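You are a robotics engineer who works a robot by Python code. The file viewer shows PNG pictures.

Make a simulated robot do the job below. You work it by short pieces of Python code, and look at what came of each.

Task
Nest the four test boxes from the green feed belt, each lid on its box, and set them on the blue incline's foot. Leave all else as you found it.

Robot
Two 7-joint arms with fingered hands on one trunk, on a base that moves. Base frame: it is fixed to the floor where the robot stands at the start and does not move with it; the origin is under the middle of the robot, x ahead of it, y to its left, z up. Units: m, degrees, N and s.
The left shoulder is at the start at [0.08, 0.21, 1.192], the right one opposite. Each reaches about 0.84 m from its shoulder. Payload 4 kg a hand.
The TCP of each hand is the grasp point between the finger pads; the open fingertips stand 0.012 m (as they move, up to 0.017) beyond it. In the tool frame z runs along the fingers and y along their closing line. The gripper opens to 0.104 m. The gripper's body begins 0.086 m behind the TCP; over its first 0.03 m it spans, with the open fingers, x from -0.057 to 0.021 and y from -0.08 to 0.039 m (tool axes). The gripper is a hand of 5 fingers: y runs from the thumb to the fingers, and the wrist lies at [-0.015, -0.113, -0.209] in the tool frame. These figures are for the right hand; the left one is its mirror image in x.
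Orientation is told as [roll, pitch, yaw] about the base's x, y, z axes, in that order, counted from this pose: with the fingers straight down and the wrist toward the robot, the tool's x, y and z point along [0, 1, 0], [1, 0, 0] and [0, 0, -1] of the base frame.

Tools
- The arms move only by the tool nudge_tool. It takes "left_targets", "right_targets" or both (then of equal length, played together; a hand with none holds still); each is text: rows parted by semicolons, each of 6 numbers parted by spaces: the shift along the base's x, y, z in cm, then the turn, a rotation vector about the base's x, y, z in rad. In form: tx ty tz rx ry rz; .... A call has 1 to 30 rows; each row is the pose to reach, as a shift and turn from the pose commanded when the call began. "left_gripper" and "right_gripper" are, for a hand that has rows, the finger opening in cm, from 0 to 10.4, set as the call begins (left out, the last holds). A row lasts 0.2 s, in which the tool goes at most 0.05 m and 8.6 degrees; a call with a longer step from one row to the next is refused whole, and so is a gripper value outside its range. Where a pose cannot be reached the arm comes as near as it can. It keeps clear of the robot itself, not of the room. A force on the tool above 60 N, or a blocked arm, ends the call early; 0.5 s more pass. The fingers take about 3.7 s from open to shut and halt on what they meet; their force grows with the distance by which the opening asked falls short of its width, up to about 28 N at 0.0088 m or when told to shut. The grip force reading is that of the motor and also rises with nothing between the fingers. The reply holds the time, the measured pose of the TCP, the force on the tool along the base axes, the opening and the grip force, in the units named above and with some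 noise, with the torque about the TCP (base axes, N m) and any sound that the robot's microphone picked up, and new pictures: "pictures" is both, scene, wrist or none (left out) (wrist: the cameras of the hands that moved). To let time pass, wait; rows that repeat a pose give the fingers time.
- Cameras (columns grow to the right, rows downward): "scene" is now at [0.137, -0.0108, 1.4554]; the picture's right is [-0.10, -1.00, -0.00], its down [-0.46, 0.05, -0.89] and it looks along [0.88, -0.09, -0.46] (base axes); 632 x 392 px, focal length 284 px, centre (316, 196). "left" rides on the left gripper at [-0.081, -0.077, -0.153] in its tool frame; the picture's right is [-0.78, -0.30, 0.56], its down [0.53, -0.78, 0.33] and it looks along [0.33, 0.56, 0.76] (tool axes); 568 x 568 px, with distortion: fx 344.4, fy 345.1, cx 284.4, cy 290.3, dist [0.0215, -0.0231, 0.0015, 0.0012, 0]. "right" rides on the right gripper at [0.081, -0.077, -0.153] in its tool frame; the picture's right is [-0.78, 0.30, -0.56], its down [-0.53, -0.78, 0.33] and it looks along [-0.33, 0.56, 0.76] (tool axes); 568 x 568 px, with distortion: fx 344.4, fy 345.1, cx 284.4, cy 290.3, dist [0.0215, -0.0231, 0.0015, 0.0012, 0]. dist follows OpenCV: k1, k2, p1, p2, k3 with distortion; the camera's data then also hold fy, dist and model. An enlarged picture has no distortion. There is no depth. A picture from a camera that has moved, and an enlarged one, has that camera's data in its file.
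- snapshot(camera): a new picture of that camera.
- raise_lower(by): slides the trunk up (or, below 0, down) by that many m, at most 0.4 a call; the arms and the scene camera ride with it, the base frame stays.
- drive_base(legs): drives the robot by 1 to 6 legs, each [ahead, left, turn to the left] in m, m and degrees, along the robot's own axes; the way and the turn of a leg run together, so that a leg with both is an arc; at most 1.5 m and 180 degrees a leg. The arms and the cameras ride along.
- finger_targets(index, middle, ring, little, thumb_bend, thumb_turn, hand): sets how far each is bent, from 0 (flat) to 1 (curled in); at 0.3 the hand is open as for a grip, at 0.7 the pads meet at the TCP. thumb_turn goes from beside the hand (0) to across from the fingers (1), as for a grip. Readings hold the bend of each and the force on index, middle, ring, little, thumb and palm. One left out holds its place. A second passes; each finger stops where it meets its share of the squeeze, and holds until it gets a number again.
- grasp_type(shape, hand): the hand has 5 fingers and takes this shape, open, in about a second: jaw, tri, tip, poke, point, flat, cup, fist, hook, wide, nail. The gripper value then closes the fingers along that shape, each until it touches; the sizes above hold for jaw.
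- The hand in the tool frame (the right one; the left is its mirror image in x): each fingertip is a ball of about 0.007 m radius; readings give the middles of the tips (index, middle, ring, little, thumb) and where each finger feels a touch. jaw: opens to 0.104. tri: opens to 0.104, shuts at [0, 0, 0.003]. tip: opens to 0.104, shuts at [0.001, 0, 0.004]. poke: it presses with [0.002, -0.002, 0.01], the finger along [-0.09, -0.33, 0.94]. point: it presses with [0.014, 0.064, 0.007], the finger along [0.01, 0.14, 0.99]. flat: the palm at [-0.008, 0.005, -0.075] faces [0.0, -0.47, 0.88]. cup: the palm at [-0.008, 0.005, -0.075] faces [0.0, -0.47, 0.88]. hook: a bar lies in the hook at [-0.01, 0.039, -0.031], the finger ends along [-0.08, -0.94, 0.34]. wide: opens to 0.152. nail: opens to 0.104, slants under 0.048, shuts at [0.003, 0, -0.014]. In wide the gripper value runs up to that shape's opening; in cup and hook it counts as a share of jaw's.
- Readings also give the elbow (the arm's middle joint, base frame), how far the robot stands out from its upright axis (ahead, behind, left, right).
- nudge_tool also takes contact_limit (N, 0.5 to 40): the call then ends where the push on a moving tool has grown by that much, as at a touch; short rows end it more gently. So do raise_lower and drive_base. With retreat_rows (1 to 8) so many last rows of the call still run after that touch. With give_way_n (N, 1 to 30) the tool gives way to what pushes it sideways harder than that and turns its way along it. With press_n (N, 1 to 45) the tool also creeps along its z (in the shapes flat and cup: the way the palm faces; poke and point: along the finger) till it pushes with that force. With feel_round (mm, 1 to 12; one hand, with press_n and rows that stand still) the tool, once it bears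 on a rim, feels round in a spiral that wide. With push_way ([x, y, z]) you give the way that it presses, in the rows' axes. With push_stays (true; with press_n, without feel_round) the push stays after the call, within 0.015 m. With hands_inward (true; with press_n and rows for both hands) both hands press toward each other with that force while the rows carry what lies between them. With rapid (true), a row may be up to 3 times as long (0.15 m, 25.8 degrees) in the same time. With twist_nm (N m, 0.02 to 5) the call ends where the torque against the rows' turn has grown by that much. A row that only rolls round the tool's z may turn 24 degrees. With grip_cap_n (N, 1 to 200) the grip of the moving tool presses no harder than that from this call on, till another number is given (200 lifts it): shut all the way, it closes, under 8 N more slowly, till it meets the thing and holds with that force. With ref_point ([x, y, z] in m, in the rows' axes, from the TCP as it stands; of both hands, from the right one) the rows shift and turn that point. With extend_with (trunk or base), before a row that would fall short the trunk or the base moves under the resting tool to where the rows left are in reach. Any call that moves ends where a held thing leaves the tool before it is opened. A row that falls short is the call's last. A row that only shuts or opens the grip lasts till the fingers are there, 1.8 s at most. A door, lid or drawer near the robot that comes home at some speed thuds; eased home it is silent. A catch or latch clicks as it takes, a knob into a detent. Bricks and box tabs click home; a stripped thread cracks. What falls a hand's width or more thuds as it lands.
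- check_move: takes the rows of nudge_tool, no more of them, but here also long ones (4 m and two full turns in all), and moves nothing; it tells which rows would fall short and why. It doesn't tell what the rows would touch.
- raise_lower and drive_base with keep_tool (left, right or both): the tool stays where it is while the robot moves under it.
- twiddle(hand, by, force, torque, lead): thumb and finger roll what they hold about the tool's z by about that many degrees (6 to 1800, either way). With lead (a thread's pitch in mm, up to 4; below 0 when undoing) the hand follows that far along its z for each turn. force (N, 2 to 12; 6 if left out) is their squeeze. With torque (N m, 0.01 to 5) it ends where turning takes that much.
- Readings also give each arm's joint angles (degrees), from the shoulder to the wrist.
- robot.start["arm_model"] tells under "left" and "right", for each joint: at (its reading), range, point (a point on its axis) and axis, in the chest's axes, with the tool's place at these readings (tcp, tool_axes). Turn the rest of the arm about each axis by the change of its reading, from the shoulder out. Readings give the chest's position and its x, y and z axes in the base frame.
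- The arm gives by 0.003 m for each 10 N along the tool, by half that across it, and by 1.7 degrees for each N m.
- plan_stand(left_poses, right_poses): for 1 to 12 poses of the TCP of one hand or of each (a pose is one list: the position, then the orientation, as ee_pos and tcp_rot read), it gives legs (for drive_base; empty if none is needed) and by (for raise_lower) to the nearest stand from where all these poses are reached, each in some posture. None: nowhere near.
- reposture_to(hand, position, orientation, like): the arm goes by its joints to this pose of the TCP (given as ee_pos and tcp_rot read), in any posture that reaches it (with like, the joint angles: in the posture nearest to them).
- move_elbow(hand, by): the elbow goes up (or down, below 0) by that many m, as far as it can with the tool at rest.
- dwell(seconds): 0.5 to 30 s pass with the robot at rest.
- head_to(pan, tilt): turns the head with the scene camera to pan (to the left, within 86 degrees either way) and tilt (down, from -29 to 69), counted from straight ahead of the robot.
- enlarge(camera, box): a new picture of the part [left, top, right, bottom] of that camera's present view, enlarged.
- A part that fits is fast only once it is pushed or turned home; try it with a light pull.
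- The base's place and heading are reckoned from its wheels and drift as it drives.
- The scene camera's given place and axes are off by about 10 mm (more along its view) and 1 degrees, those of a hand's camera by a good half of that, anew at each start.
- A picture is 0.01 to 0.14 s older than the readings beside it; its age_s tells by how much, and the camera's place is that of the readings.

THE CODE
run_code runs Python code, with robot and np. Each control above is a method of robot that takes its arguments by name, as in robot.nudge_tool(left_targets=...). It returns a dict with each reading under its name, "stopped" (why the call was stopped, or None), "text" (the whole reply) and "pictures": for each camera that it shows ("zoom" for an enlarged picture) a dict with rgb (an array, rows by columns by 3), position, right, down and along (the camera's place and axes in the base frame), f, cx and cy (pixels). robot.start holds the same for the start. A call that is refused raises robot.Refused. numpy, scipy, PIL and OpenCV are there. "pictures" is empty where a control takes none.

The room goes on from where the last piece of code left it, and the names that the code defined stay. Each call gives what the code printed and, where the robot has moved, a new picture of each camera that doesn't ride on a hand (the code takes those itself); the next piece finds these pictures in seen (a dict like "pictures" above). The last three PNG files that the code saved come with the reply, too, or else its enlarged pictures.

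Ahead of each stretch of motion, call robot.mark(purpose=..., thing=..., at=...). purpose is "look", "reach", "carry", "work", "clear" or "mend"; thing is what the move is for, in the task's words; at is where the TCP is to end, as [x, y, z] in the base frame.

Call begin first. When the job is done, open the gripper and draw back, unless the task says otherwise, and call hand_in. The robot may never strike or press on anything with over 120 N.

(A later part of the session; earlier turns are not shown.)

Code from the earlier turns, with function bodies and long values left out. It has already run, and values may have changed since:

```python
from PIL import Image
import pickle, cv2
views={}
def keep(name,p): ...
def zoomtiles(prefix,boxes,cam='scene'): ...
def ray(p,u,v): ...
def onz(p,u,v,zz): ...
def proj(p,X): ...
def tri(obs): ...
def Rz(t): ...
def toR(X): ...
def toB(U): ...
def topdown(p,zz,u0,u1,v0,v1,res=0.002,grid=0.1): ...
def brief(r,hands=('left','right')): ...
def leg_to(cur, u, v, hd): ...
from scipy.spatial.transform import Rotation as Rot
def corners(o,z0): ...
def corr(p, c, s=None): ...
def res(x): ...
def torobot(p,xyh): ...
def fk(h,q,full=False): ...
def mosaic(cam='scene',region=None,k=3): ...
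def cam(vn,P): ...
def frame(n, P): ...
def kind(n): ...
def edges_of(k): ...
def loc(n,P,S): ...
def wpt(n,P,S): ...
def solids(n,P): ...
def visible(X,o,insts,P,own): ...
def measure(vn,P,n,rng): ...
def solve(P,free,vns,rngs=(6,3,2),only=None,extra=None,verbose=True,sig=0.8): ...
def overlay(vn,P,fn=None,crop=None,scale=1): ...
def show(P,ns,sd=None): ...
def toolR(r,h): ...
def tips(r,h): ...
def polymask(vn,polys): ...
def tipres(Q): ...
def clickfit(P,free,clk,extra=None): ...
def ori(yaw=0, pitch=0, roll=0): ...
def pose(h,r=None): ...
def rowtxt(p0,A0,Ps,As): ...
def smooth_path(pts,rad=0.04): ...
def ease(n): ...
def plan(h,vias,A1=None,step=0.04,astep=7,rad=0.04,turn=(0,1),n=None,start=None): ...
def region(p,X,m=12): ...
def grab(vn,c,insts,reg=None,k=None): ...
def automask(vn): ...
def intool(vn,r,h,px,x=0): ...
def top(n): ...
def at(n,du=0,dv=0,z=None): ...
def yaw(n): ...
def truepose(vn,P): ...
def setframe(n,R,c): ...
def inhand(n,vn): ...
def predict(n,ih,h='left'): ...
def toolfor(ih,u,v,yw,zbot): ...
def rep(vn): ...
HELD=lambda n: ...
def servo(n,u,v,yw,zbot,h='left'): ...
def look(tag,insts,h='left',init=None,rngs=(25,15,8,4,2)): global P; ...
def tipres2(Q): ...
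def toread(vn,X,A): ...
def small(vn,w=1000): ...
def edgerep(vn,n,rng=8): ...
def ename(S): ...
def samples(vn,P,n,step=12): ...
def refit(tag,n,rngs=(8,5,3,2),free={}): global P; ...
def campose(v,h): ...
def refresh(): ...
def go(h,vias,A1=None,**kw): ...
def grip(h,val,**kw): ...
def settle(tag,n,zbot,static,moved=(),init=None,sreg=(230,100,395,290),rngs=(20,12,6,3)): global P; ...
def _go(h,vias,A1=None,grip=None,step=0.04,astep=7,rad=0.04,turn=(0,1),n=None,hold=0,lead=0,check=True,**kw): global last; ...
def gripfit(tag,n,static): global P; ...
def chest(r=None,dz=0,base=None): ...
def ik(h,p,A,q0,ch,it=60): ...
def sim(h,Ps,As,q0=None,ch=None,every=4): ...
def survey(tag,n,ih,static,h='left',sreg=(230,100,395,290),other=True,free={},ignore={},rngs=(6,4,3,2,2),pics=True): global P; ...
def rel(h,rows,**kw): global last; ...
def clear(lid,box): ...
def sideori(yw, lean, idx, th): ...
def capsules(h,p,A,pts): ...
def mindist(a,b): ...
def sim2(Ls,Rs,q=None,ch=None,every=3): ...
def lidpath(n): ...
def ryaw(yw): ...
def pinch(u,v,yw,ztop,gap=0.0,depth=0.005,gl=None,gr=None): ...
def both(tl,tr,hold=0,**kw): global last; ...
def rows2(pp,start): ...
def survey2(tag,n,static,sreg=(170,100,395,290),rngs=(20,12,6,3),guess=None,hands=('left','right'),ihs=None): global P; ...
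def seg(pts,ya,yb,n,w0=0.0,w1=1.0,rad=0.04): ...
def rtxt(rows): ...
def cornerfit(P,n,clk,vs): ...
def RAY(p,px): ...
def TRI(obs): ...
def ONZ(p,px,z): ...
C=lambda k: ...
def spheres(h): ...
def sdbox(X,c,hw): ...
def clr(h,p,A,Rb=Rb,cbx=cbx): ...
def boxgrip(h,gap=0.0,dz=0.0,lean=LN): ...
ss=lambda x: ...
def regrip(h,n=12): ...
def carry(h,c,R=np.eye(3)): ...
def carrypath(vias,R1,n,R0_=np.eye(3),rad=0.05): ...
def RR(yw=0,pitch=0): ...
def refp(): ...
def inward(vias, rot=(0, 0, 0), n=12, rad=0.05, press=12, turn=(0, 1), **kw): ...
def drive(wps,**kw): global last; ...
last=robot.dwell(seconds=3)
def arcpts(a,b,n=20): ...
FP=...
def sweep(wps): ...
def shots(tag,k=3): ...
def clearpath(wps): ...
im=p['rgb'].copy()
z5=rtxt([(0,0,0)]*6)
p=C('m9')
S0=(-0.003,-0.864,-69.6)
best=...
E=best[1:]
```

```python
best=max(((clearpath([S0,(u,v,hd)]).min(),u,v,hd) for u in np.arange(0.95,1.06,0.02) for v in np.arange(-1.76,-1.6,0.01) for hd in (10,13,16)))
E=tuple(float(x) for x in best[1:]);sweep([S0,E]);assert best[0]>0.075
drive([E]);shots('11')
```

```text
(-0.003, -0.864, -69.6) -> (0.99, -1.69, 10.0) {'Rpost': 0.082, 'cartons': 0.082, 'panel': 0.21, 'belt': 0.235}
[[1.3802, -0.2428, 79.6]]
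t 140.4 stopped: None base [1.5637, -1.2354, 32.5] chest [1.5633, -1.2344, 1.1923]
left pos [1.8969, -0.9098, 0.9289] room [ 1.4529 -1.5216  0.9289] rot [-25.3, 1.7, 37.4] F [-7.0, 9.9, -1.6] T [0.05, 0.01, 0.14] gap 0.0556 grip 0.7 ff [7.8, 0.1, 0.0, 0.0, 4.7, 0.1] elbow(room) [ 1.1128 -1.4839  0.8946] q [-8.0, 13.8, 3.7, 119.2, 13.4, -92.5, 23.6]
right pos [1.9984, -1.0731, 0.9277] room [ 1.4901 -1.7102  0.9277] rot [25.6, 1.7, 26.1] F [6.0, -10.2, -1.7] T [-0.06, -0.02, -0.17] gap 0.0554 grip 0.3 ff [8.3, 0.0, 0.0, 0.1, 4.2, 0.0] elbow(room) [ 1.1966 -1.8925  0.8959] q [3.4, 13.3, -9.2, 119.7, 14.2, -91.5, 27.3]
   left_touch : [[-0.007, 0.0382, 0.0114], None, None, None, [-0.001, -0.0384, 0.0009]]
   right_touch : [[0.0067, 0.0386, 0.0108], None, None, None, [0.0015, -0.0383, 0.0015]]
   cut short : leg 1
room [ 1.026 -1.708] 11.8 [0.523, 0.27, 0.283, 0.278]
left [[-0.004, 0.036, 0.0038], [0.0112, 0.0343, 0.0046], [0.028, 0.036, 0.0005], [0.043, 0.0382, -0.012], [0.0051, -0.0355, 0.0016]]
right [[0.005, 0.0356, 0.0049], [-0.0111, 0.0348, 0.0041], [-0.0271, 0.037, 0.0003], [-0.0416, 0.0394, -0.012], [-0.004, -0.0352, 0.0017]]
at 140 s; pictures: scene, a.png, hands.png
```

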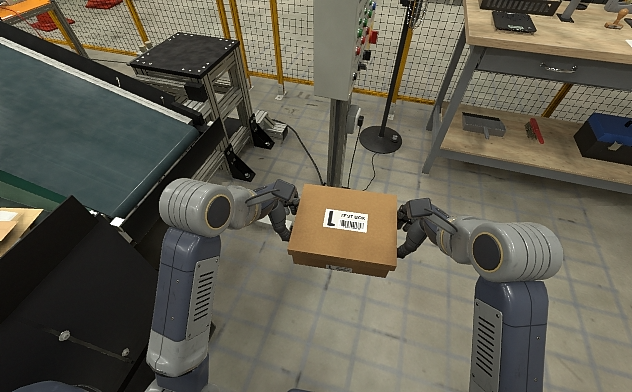

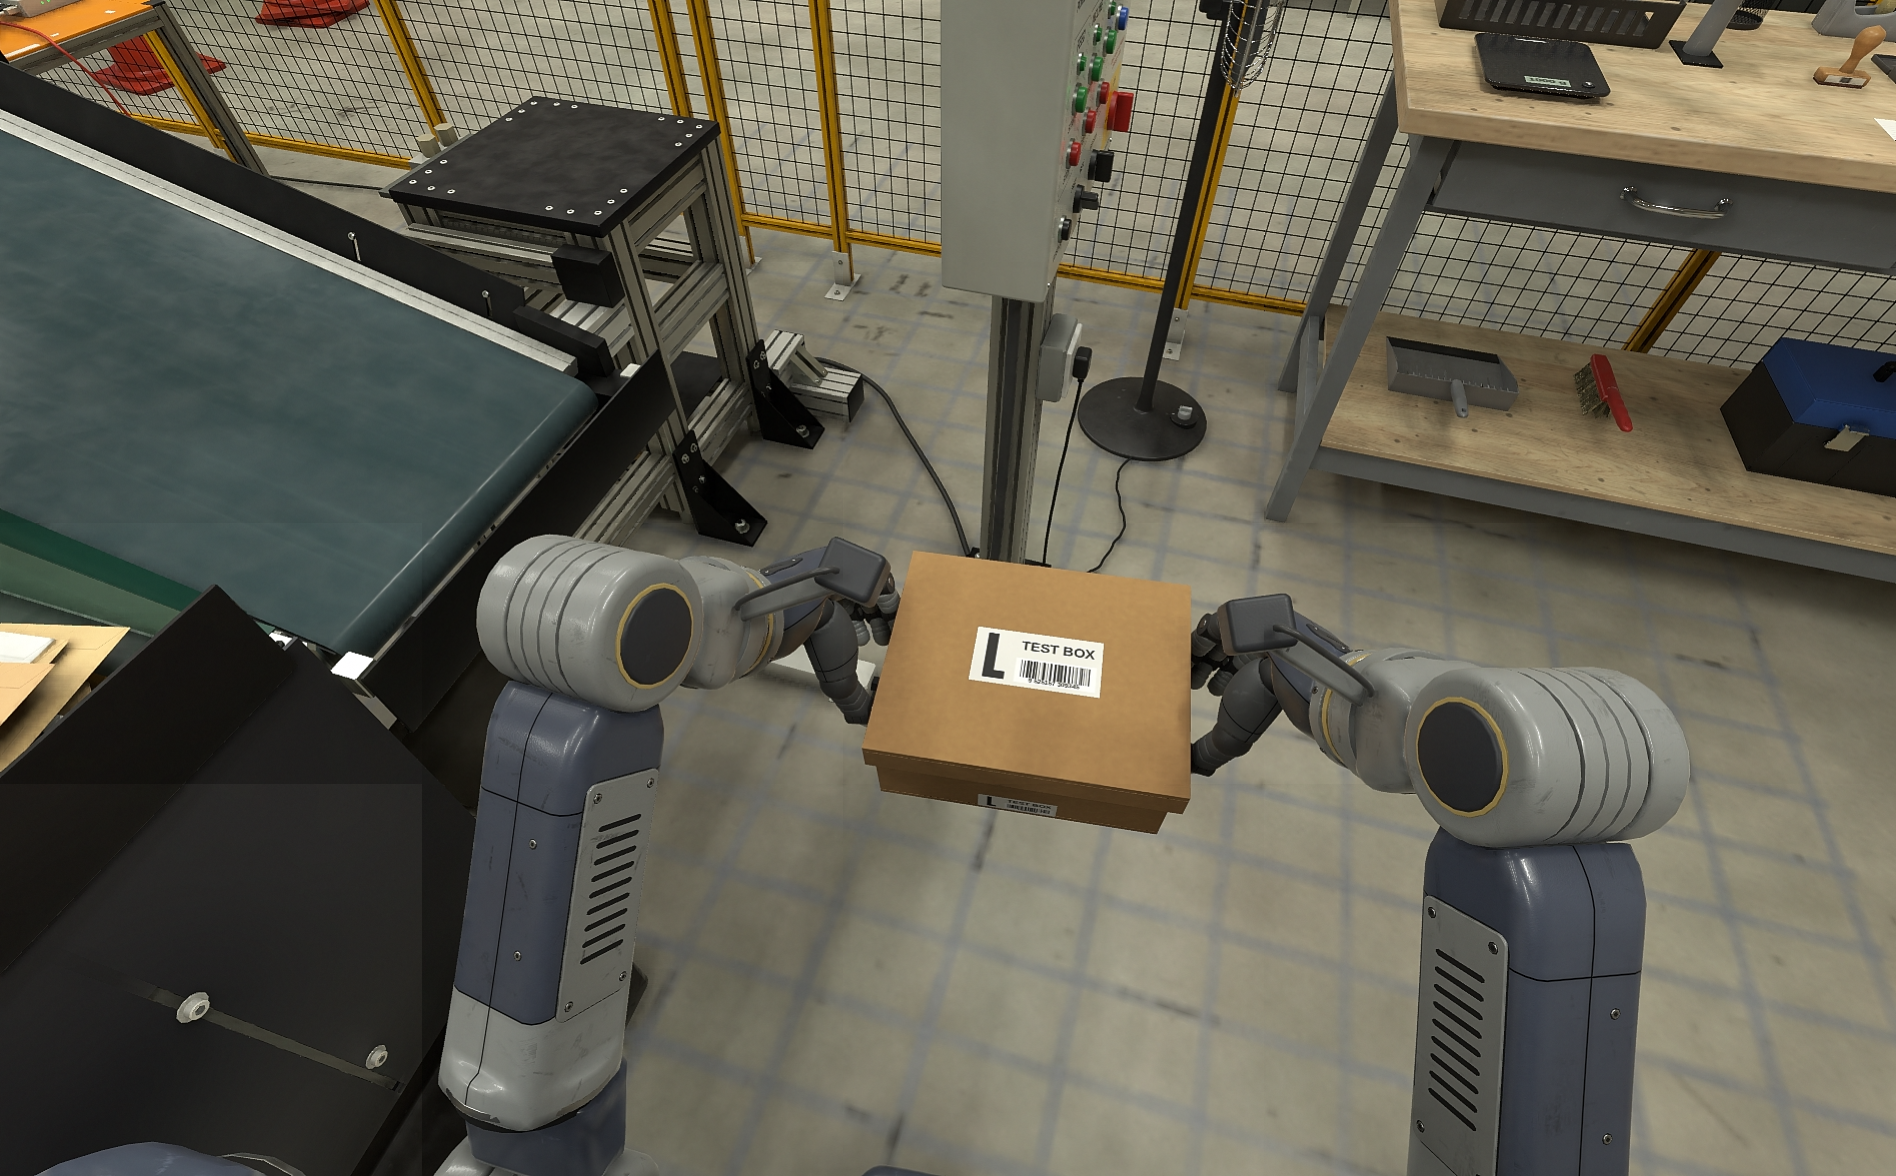

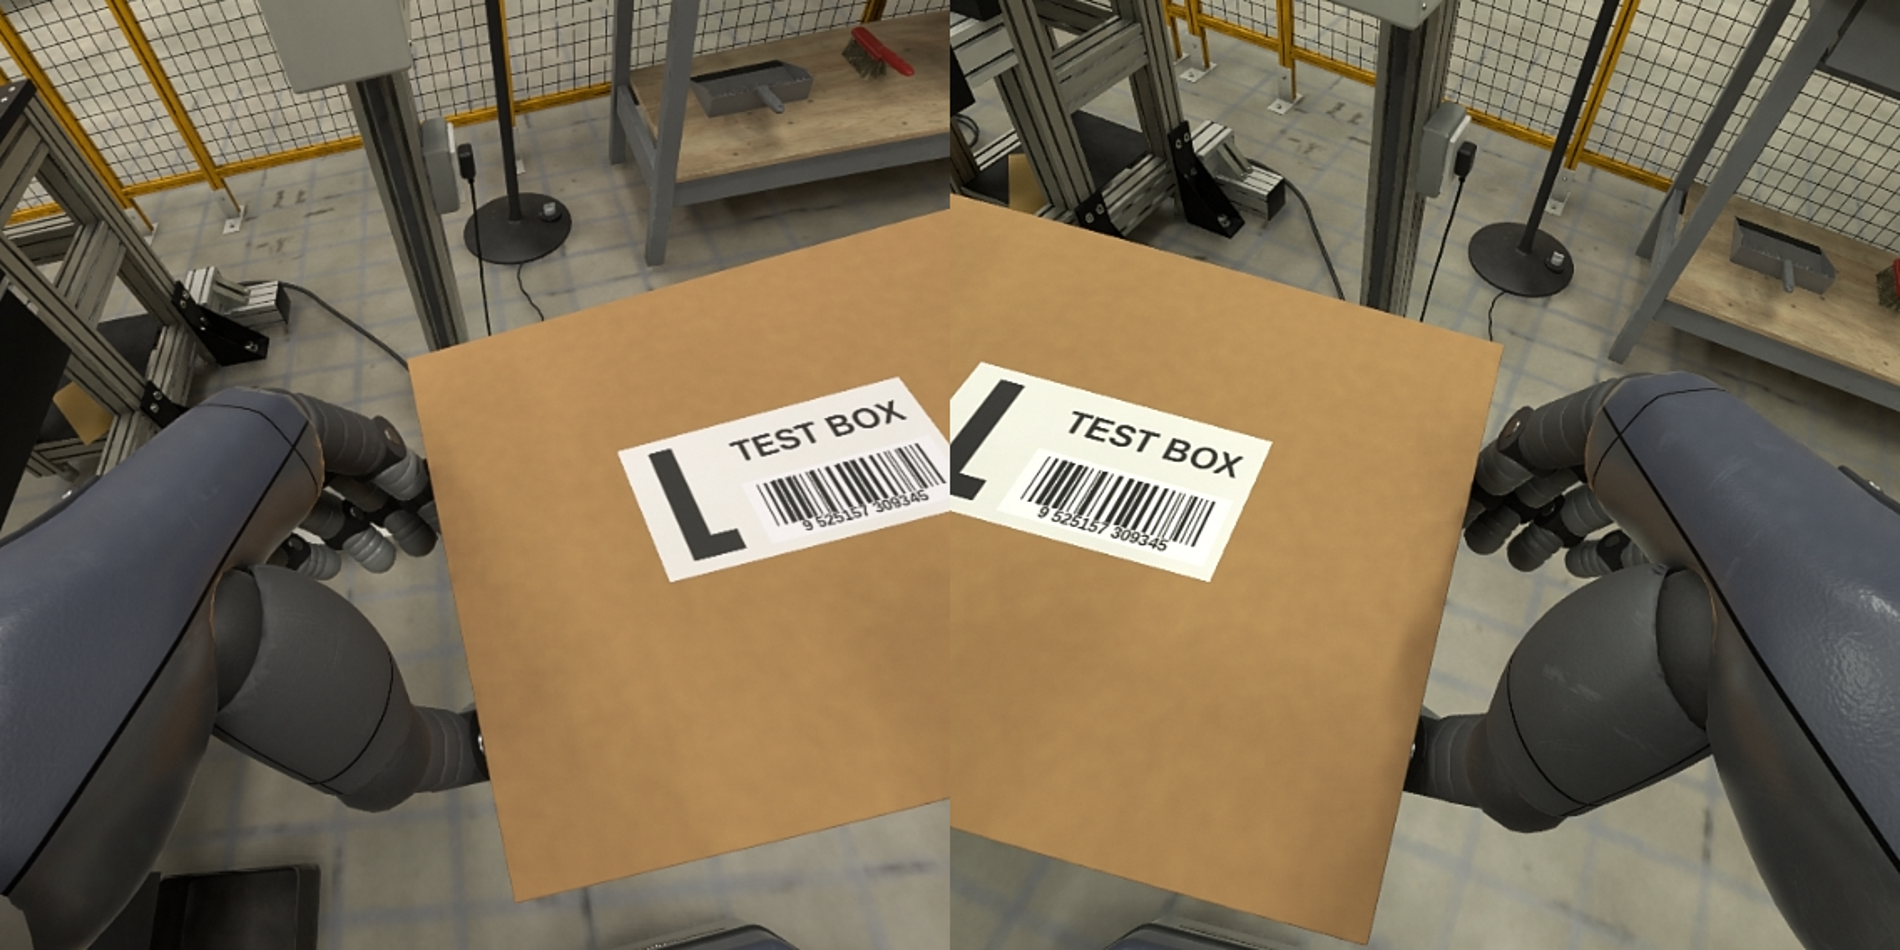

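```python
p=C('m11')
old={'panel far top':TRI([(C('m0'),(1146,463)),(C('m3'),(1394,410)),(C('m7'),(1683,287)),(C('m2'),(171,173))]),
'pin1':TRI([(C('m0'),(882,431)),(C('m3'),(1114,325)),(C('m7'),(1286,110))]),
'pin2':TRI([(C('m0'),(948,442)),(C('m3'),(1193,348)),(C('m7'),(1389,150))]),
'bench leg':(ONZ(C('m9'),(294,332),0),)}
for (n,o),px in zip(old.items(),[(217,585),(352,236),(485,294),(1277,520)]): print(n,o,'now',ONZ(p,px,o[0][2]).round(3))
for n,px,z in [('belt near corner',(335,645),0.78),('belt far corner',(582,385),0.78),('white block',(352,665),0.78),('white block far',(630,371),0.78),('strip far top',(660,350),0.80),('strip near top',(357,680),0.80),('strip near bot',(412,730),0.70),('strip far bot',(676,408),0.70),('plate',(770,673),0),('plate2',(880,690),0),('bracket',(752,545),0),('tray',(648,980),0.08),('cab',(942,284),0.8),('cab',(1042,301),0.8),('post',(1000,560),0.2)]: print(n,ONZ(p,px,z).round(3))
q=mosaic('scene',(0,40,280,290),5);views['m11b']=q;Image.fromarray(q['rgb']).save('a.png')
q=mosaic('left',(0,0,568,568),2);views['l11']=q;Image.fromarray(q['rgb']).save('b.png')
```

```text
panel far top (array([ 1.3305, -1.0523,  0.9384]), [[-0.9, -1.1], [-1.2, -0.2], [6.6, 4.1], [-1.8, 0.5]]) now [ 1.345 -1.056  0.938]
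pin1 (array([ 1.7669, -0.7073,  0.9163]), [[-0.5, -0.1], [-2.7, -1.5], [4.0, 2.8]]) now [ 1.785 -0.727  0.916]
pin2 (array([ 1.7785, -0.8658,  0.8697]), [[-0.9, -0.5], [-2.8, -0.9], [4.7, 2.8]]) now [ 1.798 -0.876  0.87 ]
bench leg (array([ 2.7   , -1.9189,  0.    ]),) now [ 2.716 -1.904  0.   ]
belt near corner [ 1.392 -1.003  0.78 ]
belt far corner [ 1.787 -0.98   0.78 ]
white block [ 1.38  -1.034  0.78 ]
white block far [ 1.83  -1.017  0.78 ]
strip far top [ 1.857 -1.047  0.8  ]
strip near top [ 1.363 -1.07   0.8  ]
strip near bot [ 1.371 -1.061  0.7  ]
strip far bot [ 1.87  -1.033  0.7  ]
plate [ 1.928 -1.016 -0.   ]
plate2 [ 1.969 -1.235  0.   ]
bracket [ 2.219 -0.816  0.   ]
tray [ 1.344 -1.143  0.08 ]
cab [ 2.113 -1.31   0.8  ]
cab [ 2.122 -1.443  0.8  ]
post [ 2.2   -1.393  0.2  ]
at 140 s; pictures: a.png, b.png
```

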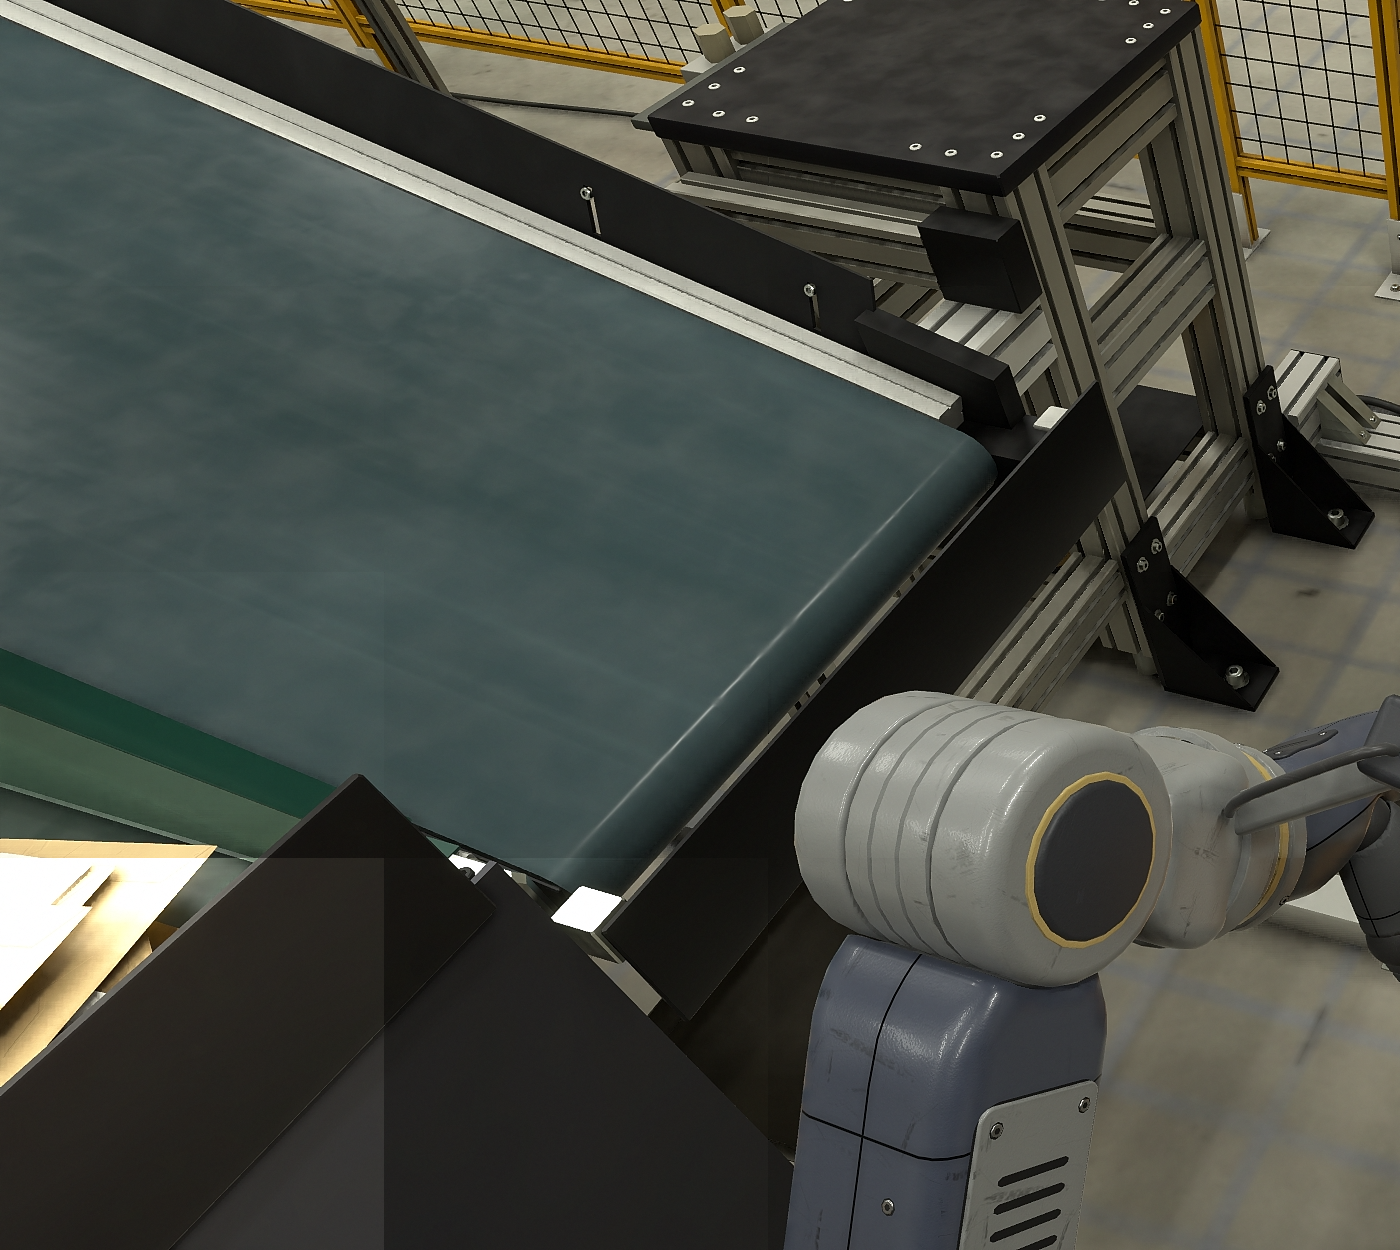

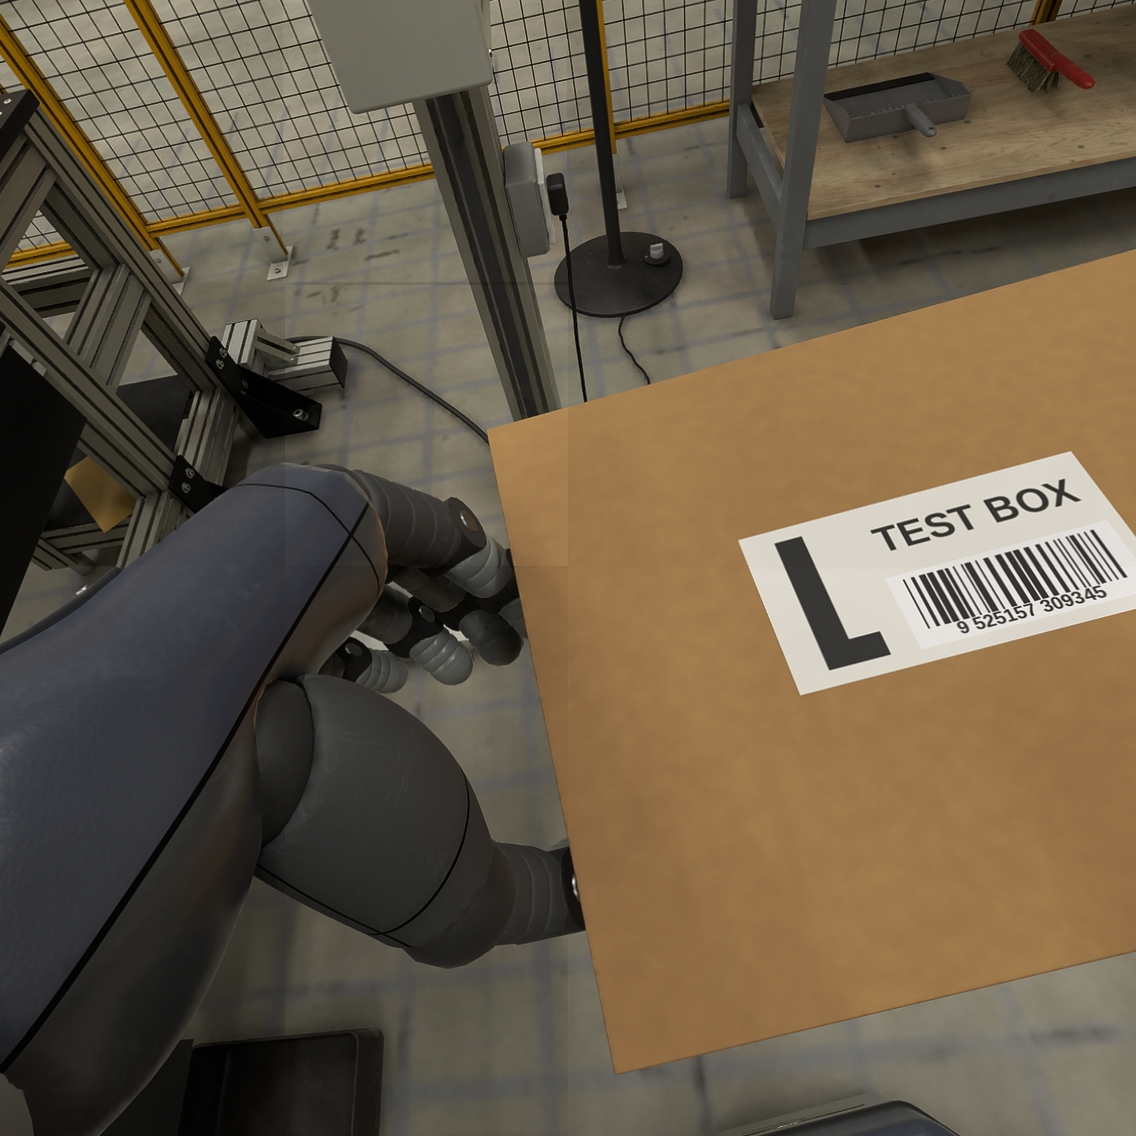

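```python
OB={'Rpost':(0.52,0.63,-1.11,-1.015),'panel':(0.74,1.36,-1.10,-1.0),'cabinet':(2.09,2.4,-1.53,-1.29),'tray':(0.8,1.38,-1.17,-0.8,0),'duct':(1.93,2.1,-1.25,-0.9,0),'duct2':(1.96,2.3,-1.48,-1.25,0),'incline':(1.36,1.88,-1.08,0,0)}
S0=(1.026,-1.708,11.8);E=(1.61,-1.52,92);sweep([S0,E])
print(np.round(arcpts(S0,E,6),3))
```

```text
(1.026, -1.708, 11.8) -> (1.61, -1.52, 92) {'panel': 0.019, 'cabinet': 0.198, 'tray': 0.139, 'duct': 0.139, 'duct2': 0.072, 'incline': 0.16}
[[ 1.026 -1.708 11.8  ]
 [ 1.133 -1.738 25.167]
 [ 1.244 -1.742 38.533]
 [ 1.352 -1.721 51.9  ]
 [ 1.453 -1.675 65.267]
 [ 1.541 -1.606 78.633]
 [ 1.61  -1.52  92.   ]]
at 140 s; pictures: none, as the robot has not moved
```

```python
FP0=FP.copy();FP=FP0[[0,3,4,7,8,9,10]]
for W in ([E],[(1.62,-1.56,92)],[(1.62,-1.6,91)],[(1.52,-1.70,60),(1.61,-1.52,92)]): sweep([S0]+W);print()
FP=FP0
# reach from the stand
GR={h:pose(h) for h in('left','right')};cbx0=(GR['left'][0]+GR['right'][0])/2
def carry2(h,c,R): p,A=GR[h];return toB(c)+R@(p-cbx0),R@A
for vv in(-1.52,-1.56,-1.6):
    ch=chest(base=(1.62,vv,92,1.191));Rz0=Rz(np.radians(92-11.8));ax=toB([-np.sin(np.radians(93)),np.cos(np.radians(93)),0]);R1=Rot.from_rotvec(ax*np.radians(-16)).as_matrix()@Rz0
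    cp=carrypath([[1.62-0.016,vv+0.455,0.928],[1.585,-0.87,0.90],[1.585,-0.86,0.85]],R1,12,Rz0);print(vv)
    sim2([carry2('left',*x) for x in cp],[carry2('right',*x) for x in cp],ch=ch,every=11)
```

```text
(1.026, -1.708, 11.8) -> (1.61, -1.52, 92) {'panel': 0.019, 'cabinet': 0.2, 'tray': 0.139, 'duct': 0.139, 'duct2': 0.072, 'incline': 0.16}

(1.026, -1.708, 11.8) -> (1.62, -1.56, 92) {'panel': 0.029, 'cabinet': 0.191, 'tray': 0.178, 'duct': 0.158, 'duct2': 0.069, 'incline': 0.2}

(1.026, -1.708, 11.8) -> (1.62, -1.6, 91) {'panel': 0.046, 'cabinet': 0.195, 'tray': 0.212, 'duct': 0.188, 'duct2': 0.081, 'incline': 0.24}

(1.026, -1.708, 11.8) -> (1.52, -1.7, 60) {'panel': 0.224, 'cabinet': 0.145, 'tray': 0.258, 'duct2': 0.212}
(1.52, -1.7, 60) -> (1.61, -1.52, 92) {'panel': 0.019, 'cabinet': 0.145, 'tray': 0.139, 'duct': 0.139, 'duct2': 0.072, 'incline': 0.16}

-1.52
0 L e0.000 [ -8.  15.   4. 117.  14. -92.  23.] [ 1.41 -1.39  0.9 ] | R e0.000 [  3.  14.  -9. 118.  14. -91.  27.] [ 1.83 -1.38  0.9 ] gap 0.111
11 L e0.000 [ -4.  30.   5.  72.  21. -48.   3.] [ 1.41 -1.32  0.92] | R e0.000 [  2.  29.  -9.  72.  19. -45.  15.] [ 1.83 -1.31  0.92] gap 0.111
min gap 0.111
-1.56
0 L e0.000 [ -8.  15.   4. 117.  14. -92.  23.] [ 1.41 -1.43  0.9 ] | R e0.000 [  3.  14.  -9. 118.  14. -91.  27.] [ 1.83 -1.42  0.9 ] gap 0.111
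11 L e0.000 [ -4.  37.   5.  60.  22. -45.   1.] [ 1.41 -1.32  0.94] | R e0.000 [  1.  37.  -9.  61.  22. -41.  13.] [ 1.83 -1.31  0.94] gap 0.111
min gap 0.111
-1.6
0 L e0.000 [ -8.  15.   4. 117.  14. -92.  23.] [ 1.41 -1.47  0.9 ] | R e0.000 [  3.  14.  -9. 118.  14. -91.  27.] [ 1.83 -1.46  0.9 ] gap 0.111
11 L e0.000 [ -3.  46.   5.  46.  23. -40.  -2.] [ 1.41 -1.33  0.97] | R e0.000 [  0.  45.  -8.  47.  25. -37.   9.] [ 1.82 -1.32  0.97] gap 0.111
min gap 0.111
at 140 s; pictures: none, as the robot has not moved
```

```python
E=(1.635,-1.57,93);sweep([S0,E])
z2=rtxt([(0,0,0)]*2)
both(z2,z2,hands_inward=True,press_n=13,ref_point=refp())
assert min(last['left_finger forces'][0],last['right_finger forces'][0])>5
drive([E]);shots('12')
```

```text
(1.026, -1.708, 11.8) -> (1.635, -1.57, 93) {'panel': 0.038, 'cabinet': 0.174, 'tray': 0.194, 'duct': 0.155, 'duct2': 0.057, 'incline': 0.21}
t 141.1 stopped: None base [1.5637, -1.2354, 32.5] chest [1.5638, -1.2341, 1.1923]
left pos [1.8972, -0.911, 0.9282] room [ 1.4527 -1.5228  0.9282] rot [-25.0, 1.7, 38.0] F [-6.3, 9.4, -1.4] T [0.07, 0.01, 0.09] gap 0.0556 grip 0.4 ff [6.4, 0.0, 0.0, 0.1, 4.8, 0.0] elbow(room) [ 1.1128 -1.4839  0.8946] q [-8.3, 13.9, 3.5, 119.1, 12.4, -92.5, 24.2]
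right pos [1.9997, -1.0728, 0.9268] room [ 1.4914 -1.7104  0.9268] rot [25.2, 1.9, 25.5] F [5.2, -8.3, -2.1] T [-0.08, 0.0, -0.07] gap 0.0552 grip 1.0 ff [6.6, 0.0, 0.1, 0.0, 4.7, 0.0] elbow(room) [ 1.1975 -1.8948  0.8979] q [3.0, 13.5, -9.4, 119.5, 13.3, -91.6, 28.0]
   left_mean force : [-4.94, 7.44, -1.53]
   left_touch : [[-0.0083, 0.0379, 0.0111], None, None, None, [-0.0002, -0.0393, 0.001]]
   right_mean force : [4.76, -7.54, -1.46]
   right_touch : [[0.0084, 0.0383, 0.0112], None, None, None, [0.0012, -0.0391, 0.0019]]
   left joints allow a turn about the tool's z of : [220.0, -40.0]
   right joints allow a turn about the tool's z of : [40.0, -220.0]
left settled [ 1.4529 -1.5209  0.9269] [[-0.004, 0.036, 0.0038], [0.0112, 0.0343, 0.0046], [0.028, 0.036, 0.0005], [0.043, 0.0382, -0.012], [0.0051, -0.0355, 0.0016]]
right settled [ 1.4906 -1.7084  0.9266] [[0.005, 0.0356, 0.0049], [-0.0111, 0.0348, 0.0041], [-0.0271, 0.037, 0.0003], [-0.0416, 0.0394, -0.012], [-0.004, -0.0352, 0.0017]]
[[0.5239, -0.4334, 81.2]]
t 145.3 stopped: None base [2.0977, -0.8934, 113.5] chest [2.0984, -0.8888, 1.1919]
left pos [1.8269, -0.5122, 0.9265] room [ 1.5279 -1.1249  0.9265] rot [-25.0, 1.8, 119.5] F [-10.4, -4.7, -1.7] T [-0.03, 0.04, 0.03] gap 0.0556 grip 0.4 ff [6.2, 0.0, 0.1, 0.1, 4.9, 0.0] elbow(room) [ 1.4377 -1.457   0.8967] q [-8.3, 13.9, 3.5, 119.0, 12.5, -92.5, 24.2]
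right pos [2.0028, -0.436, 0.9264] room [ 1.7194 -1.1158  0.9264] rot [25.2, 1.9, 106.9] F [10.6, 5.2, -1.1] T [-0.01, -0.02, -0.11] gap 0.0552 grip 0.6 ff [6.7, 0.0, 0.0, 0.1, 4.3, 0.0] elbow(room) [ 1.8525 -1.4347  0.8936] q [3.0, 13.4, -9.4, 119.6, 13.2, -91.6, 28.1]
   left_touch : [[-0.0081, 0.0374, 0.0102], None, None, None, [-0.0002, -0.0381, 0.0011]]
   right_touch : [[0.0077, 0.0376, 0.0107], None, None, None, [0.0009, -0.039, 0.0008]]
   cut short : leg 1
room [ 1.646 -1.577] 92.8 [0.525, 0.27, 0.283, 0.278]
left [[-0.004, 0.036, 0.0038], [0.0112, 0.0343, 0.0046], [0.028, 0.036, 0.0005], [0.043, 0.0382, -0.012], [0.0051, -0.0355, 0.0016]]
right [[0.005, 0.0356, 0.0049], [-0.0111, 0.0348, 0.0041], [-0.0271, 0.037, 0.0003], [-0.0416, 0.0394, -0.012], [-0.004, -0.0352, 0.0017]]
at 145 s; pictures: scene, a.png, hands.png
```

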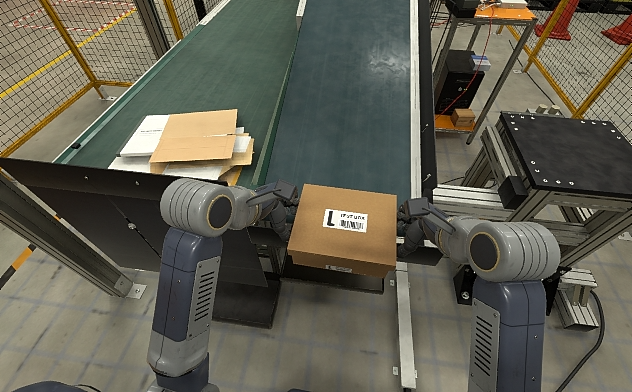

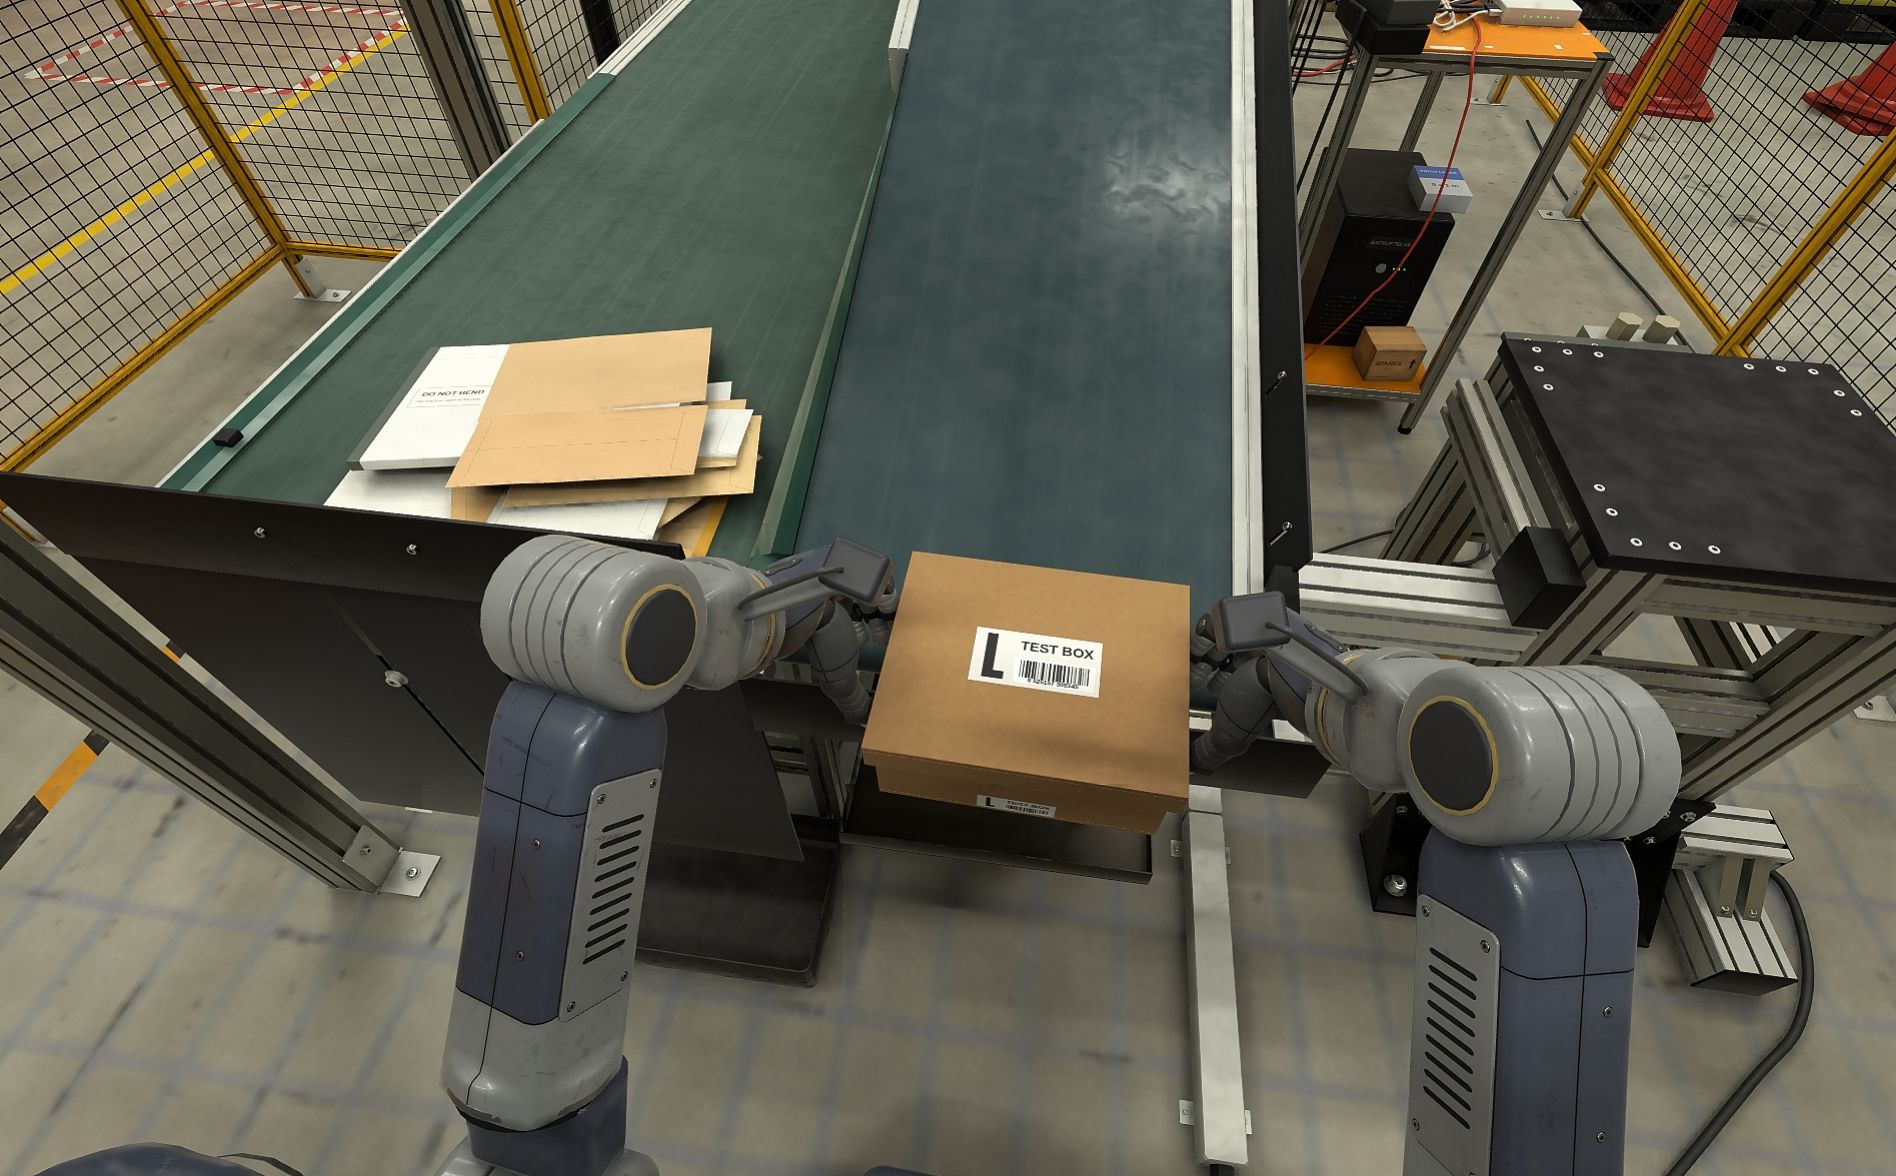

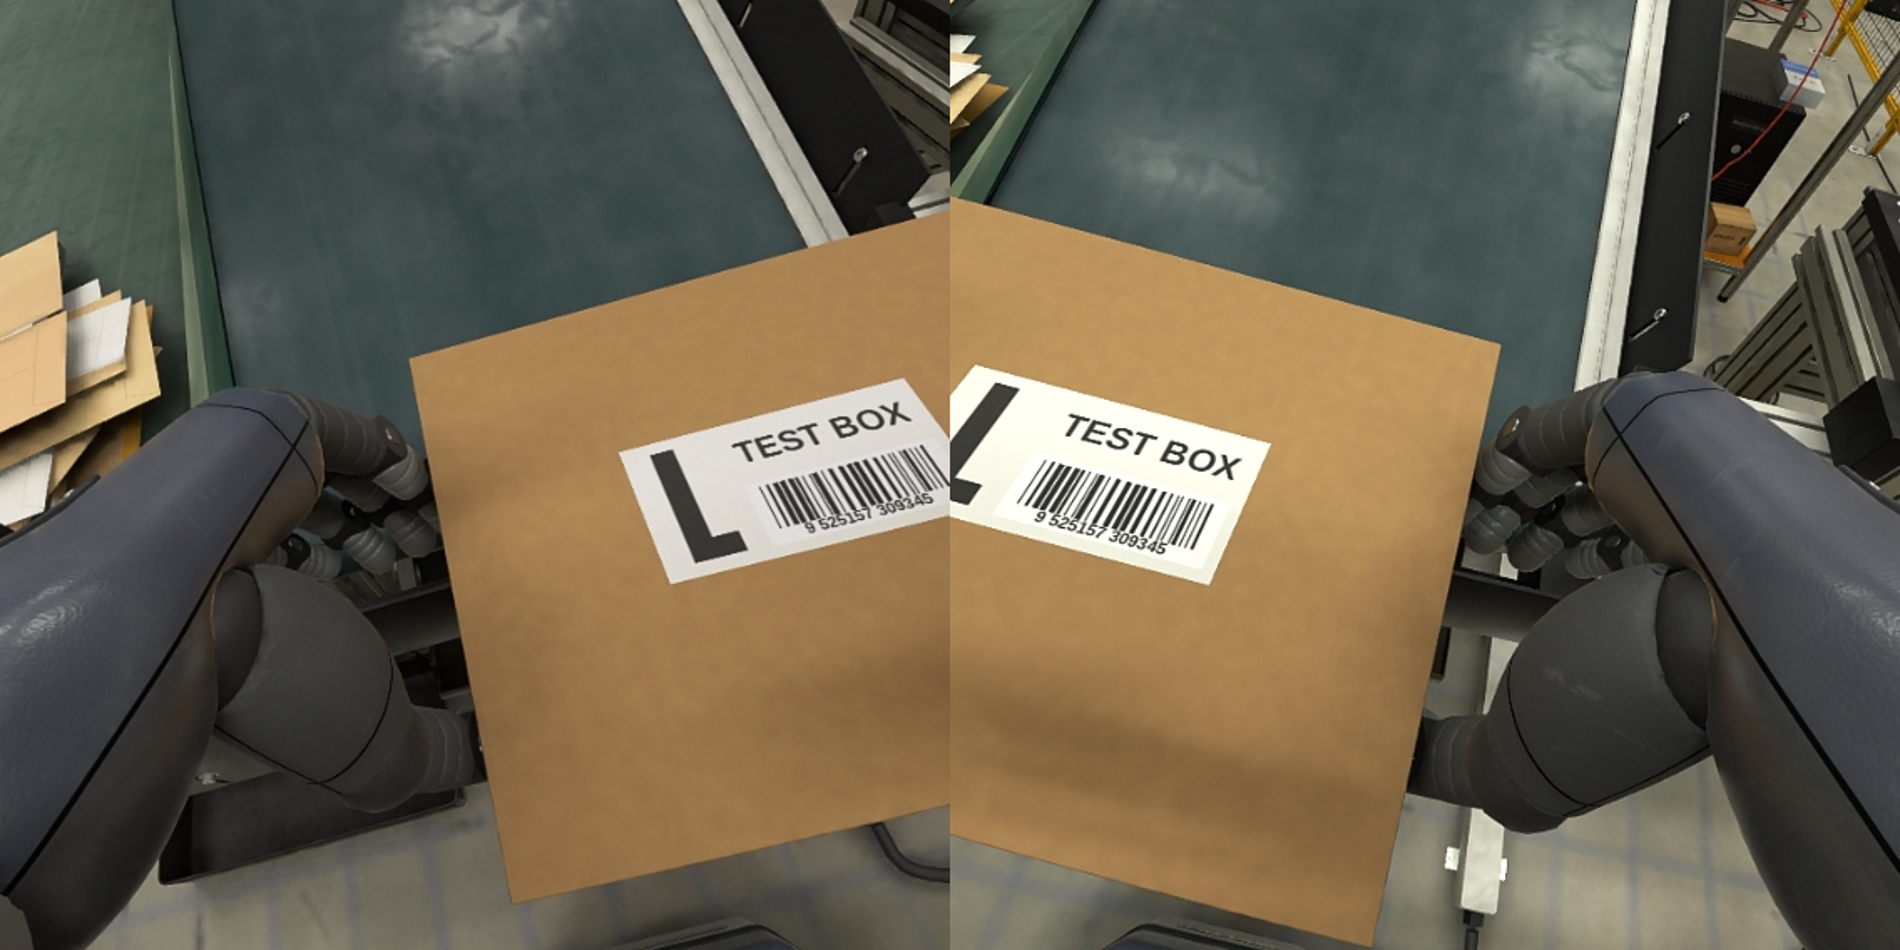

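```python
views['l12']=mosaic('left',(0,0,568,380),3);Image.fromarray(views['l12']['rgb']).save('a.png')
views['r12']=mosaic('right',(0,0,568,380),3);Image.fromarray(views['r12']['rgb']).save('b.png')
views['m12b']=mosaic('scene',(200,0,470,280),5);Image.fromarray(views['m12b']['rgb']).save('c.png')
```

```text
at 145 s; pictures: a.png, b.png, c.png
```

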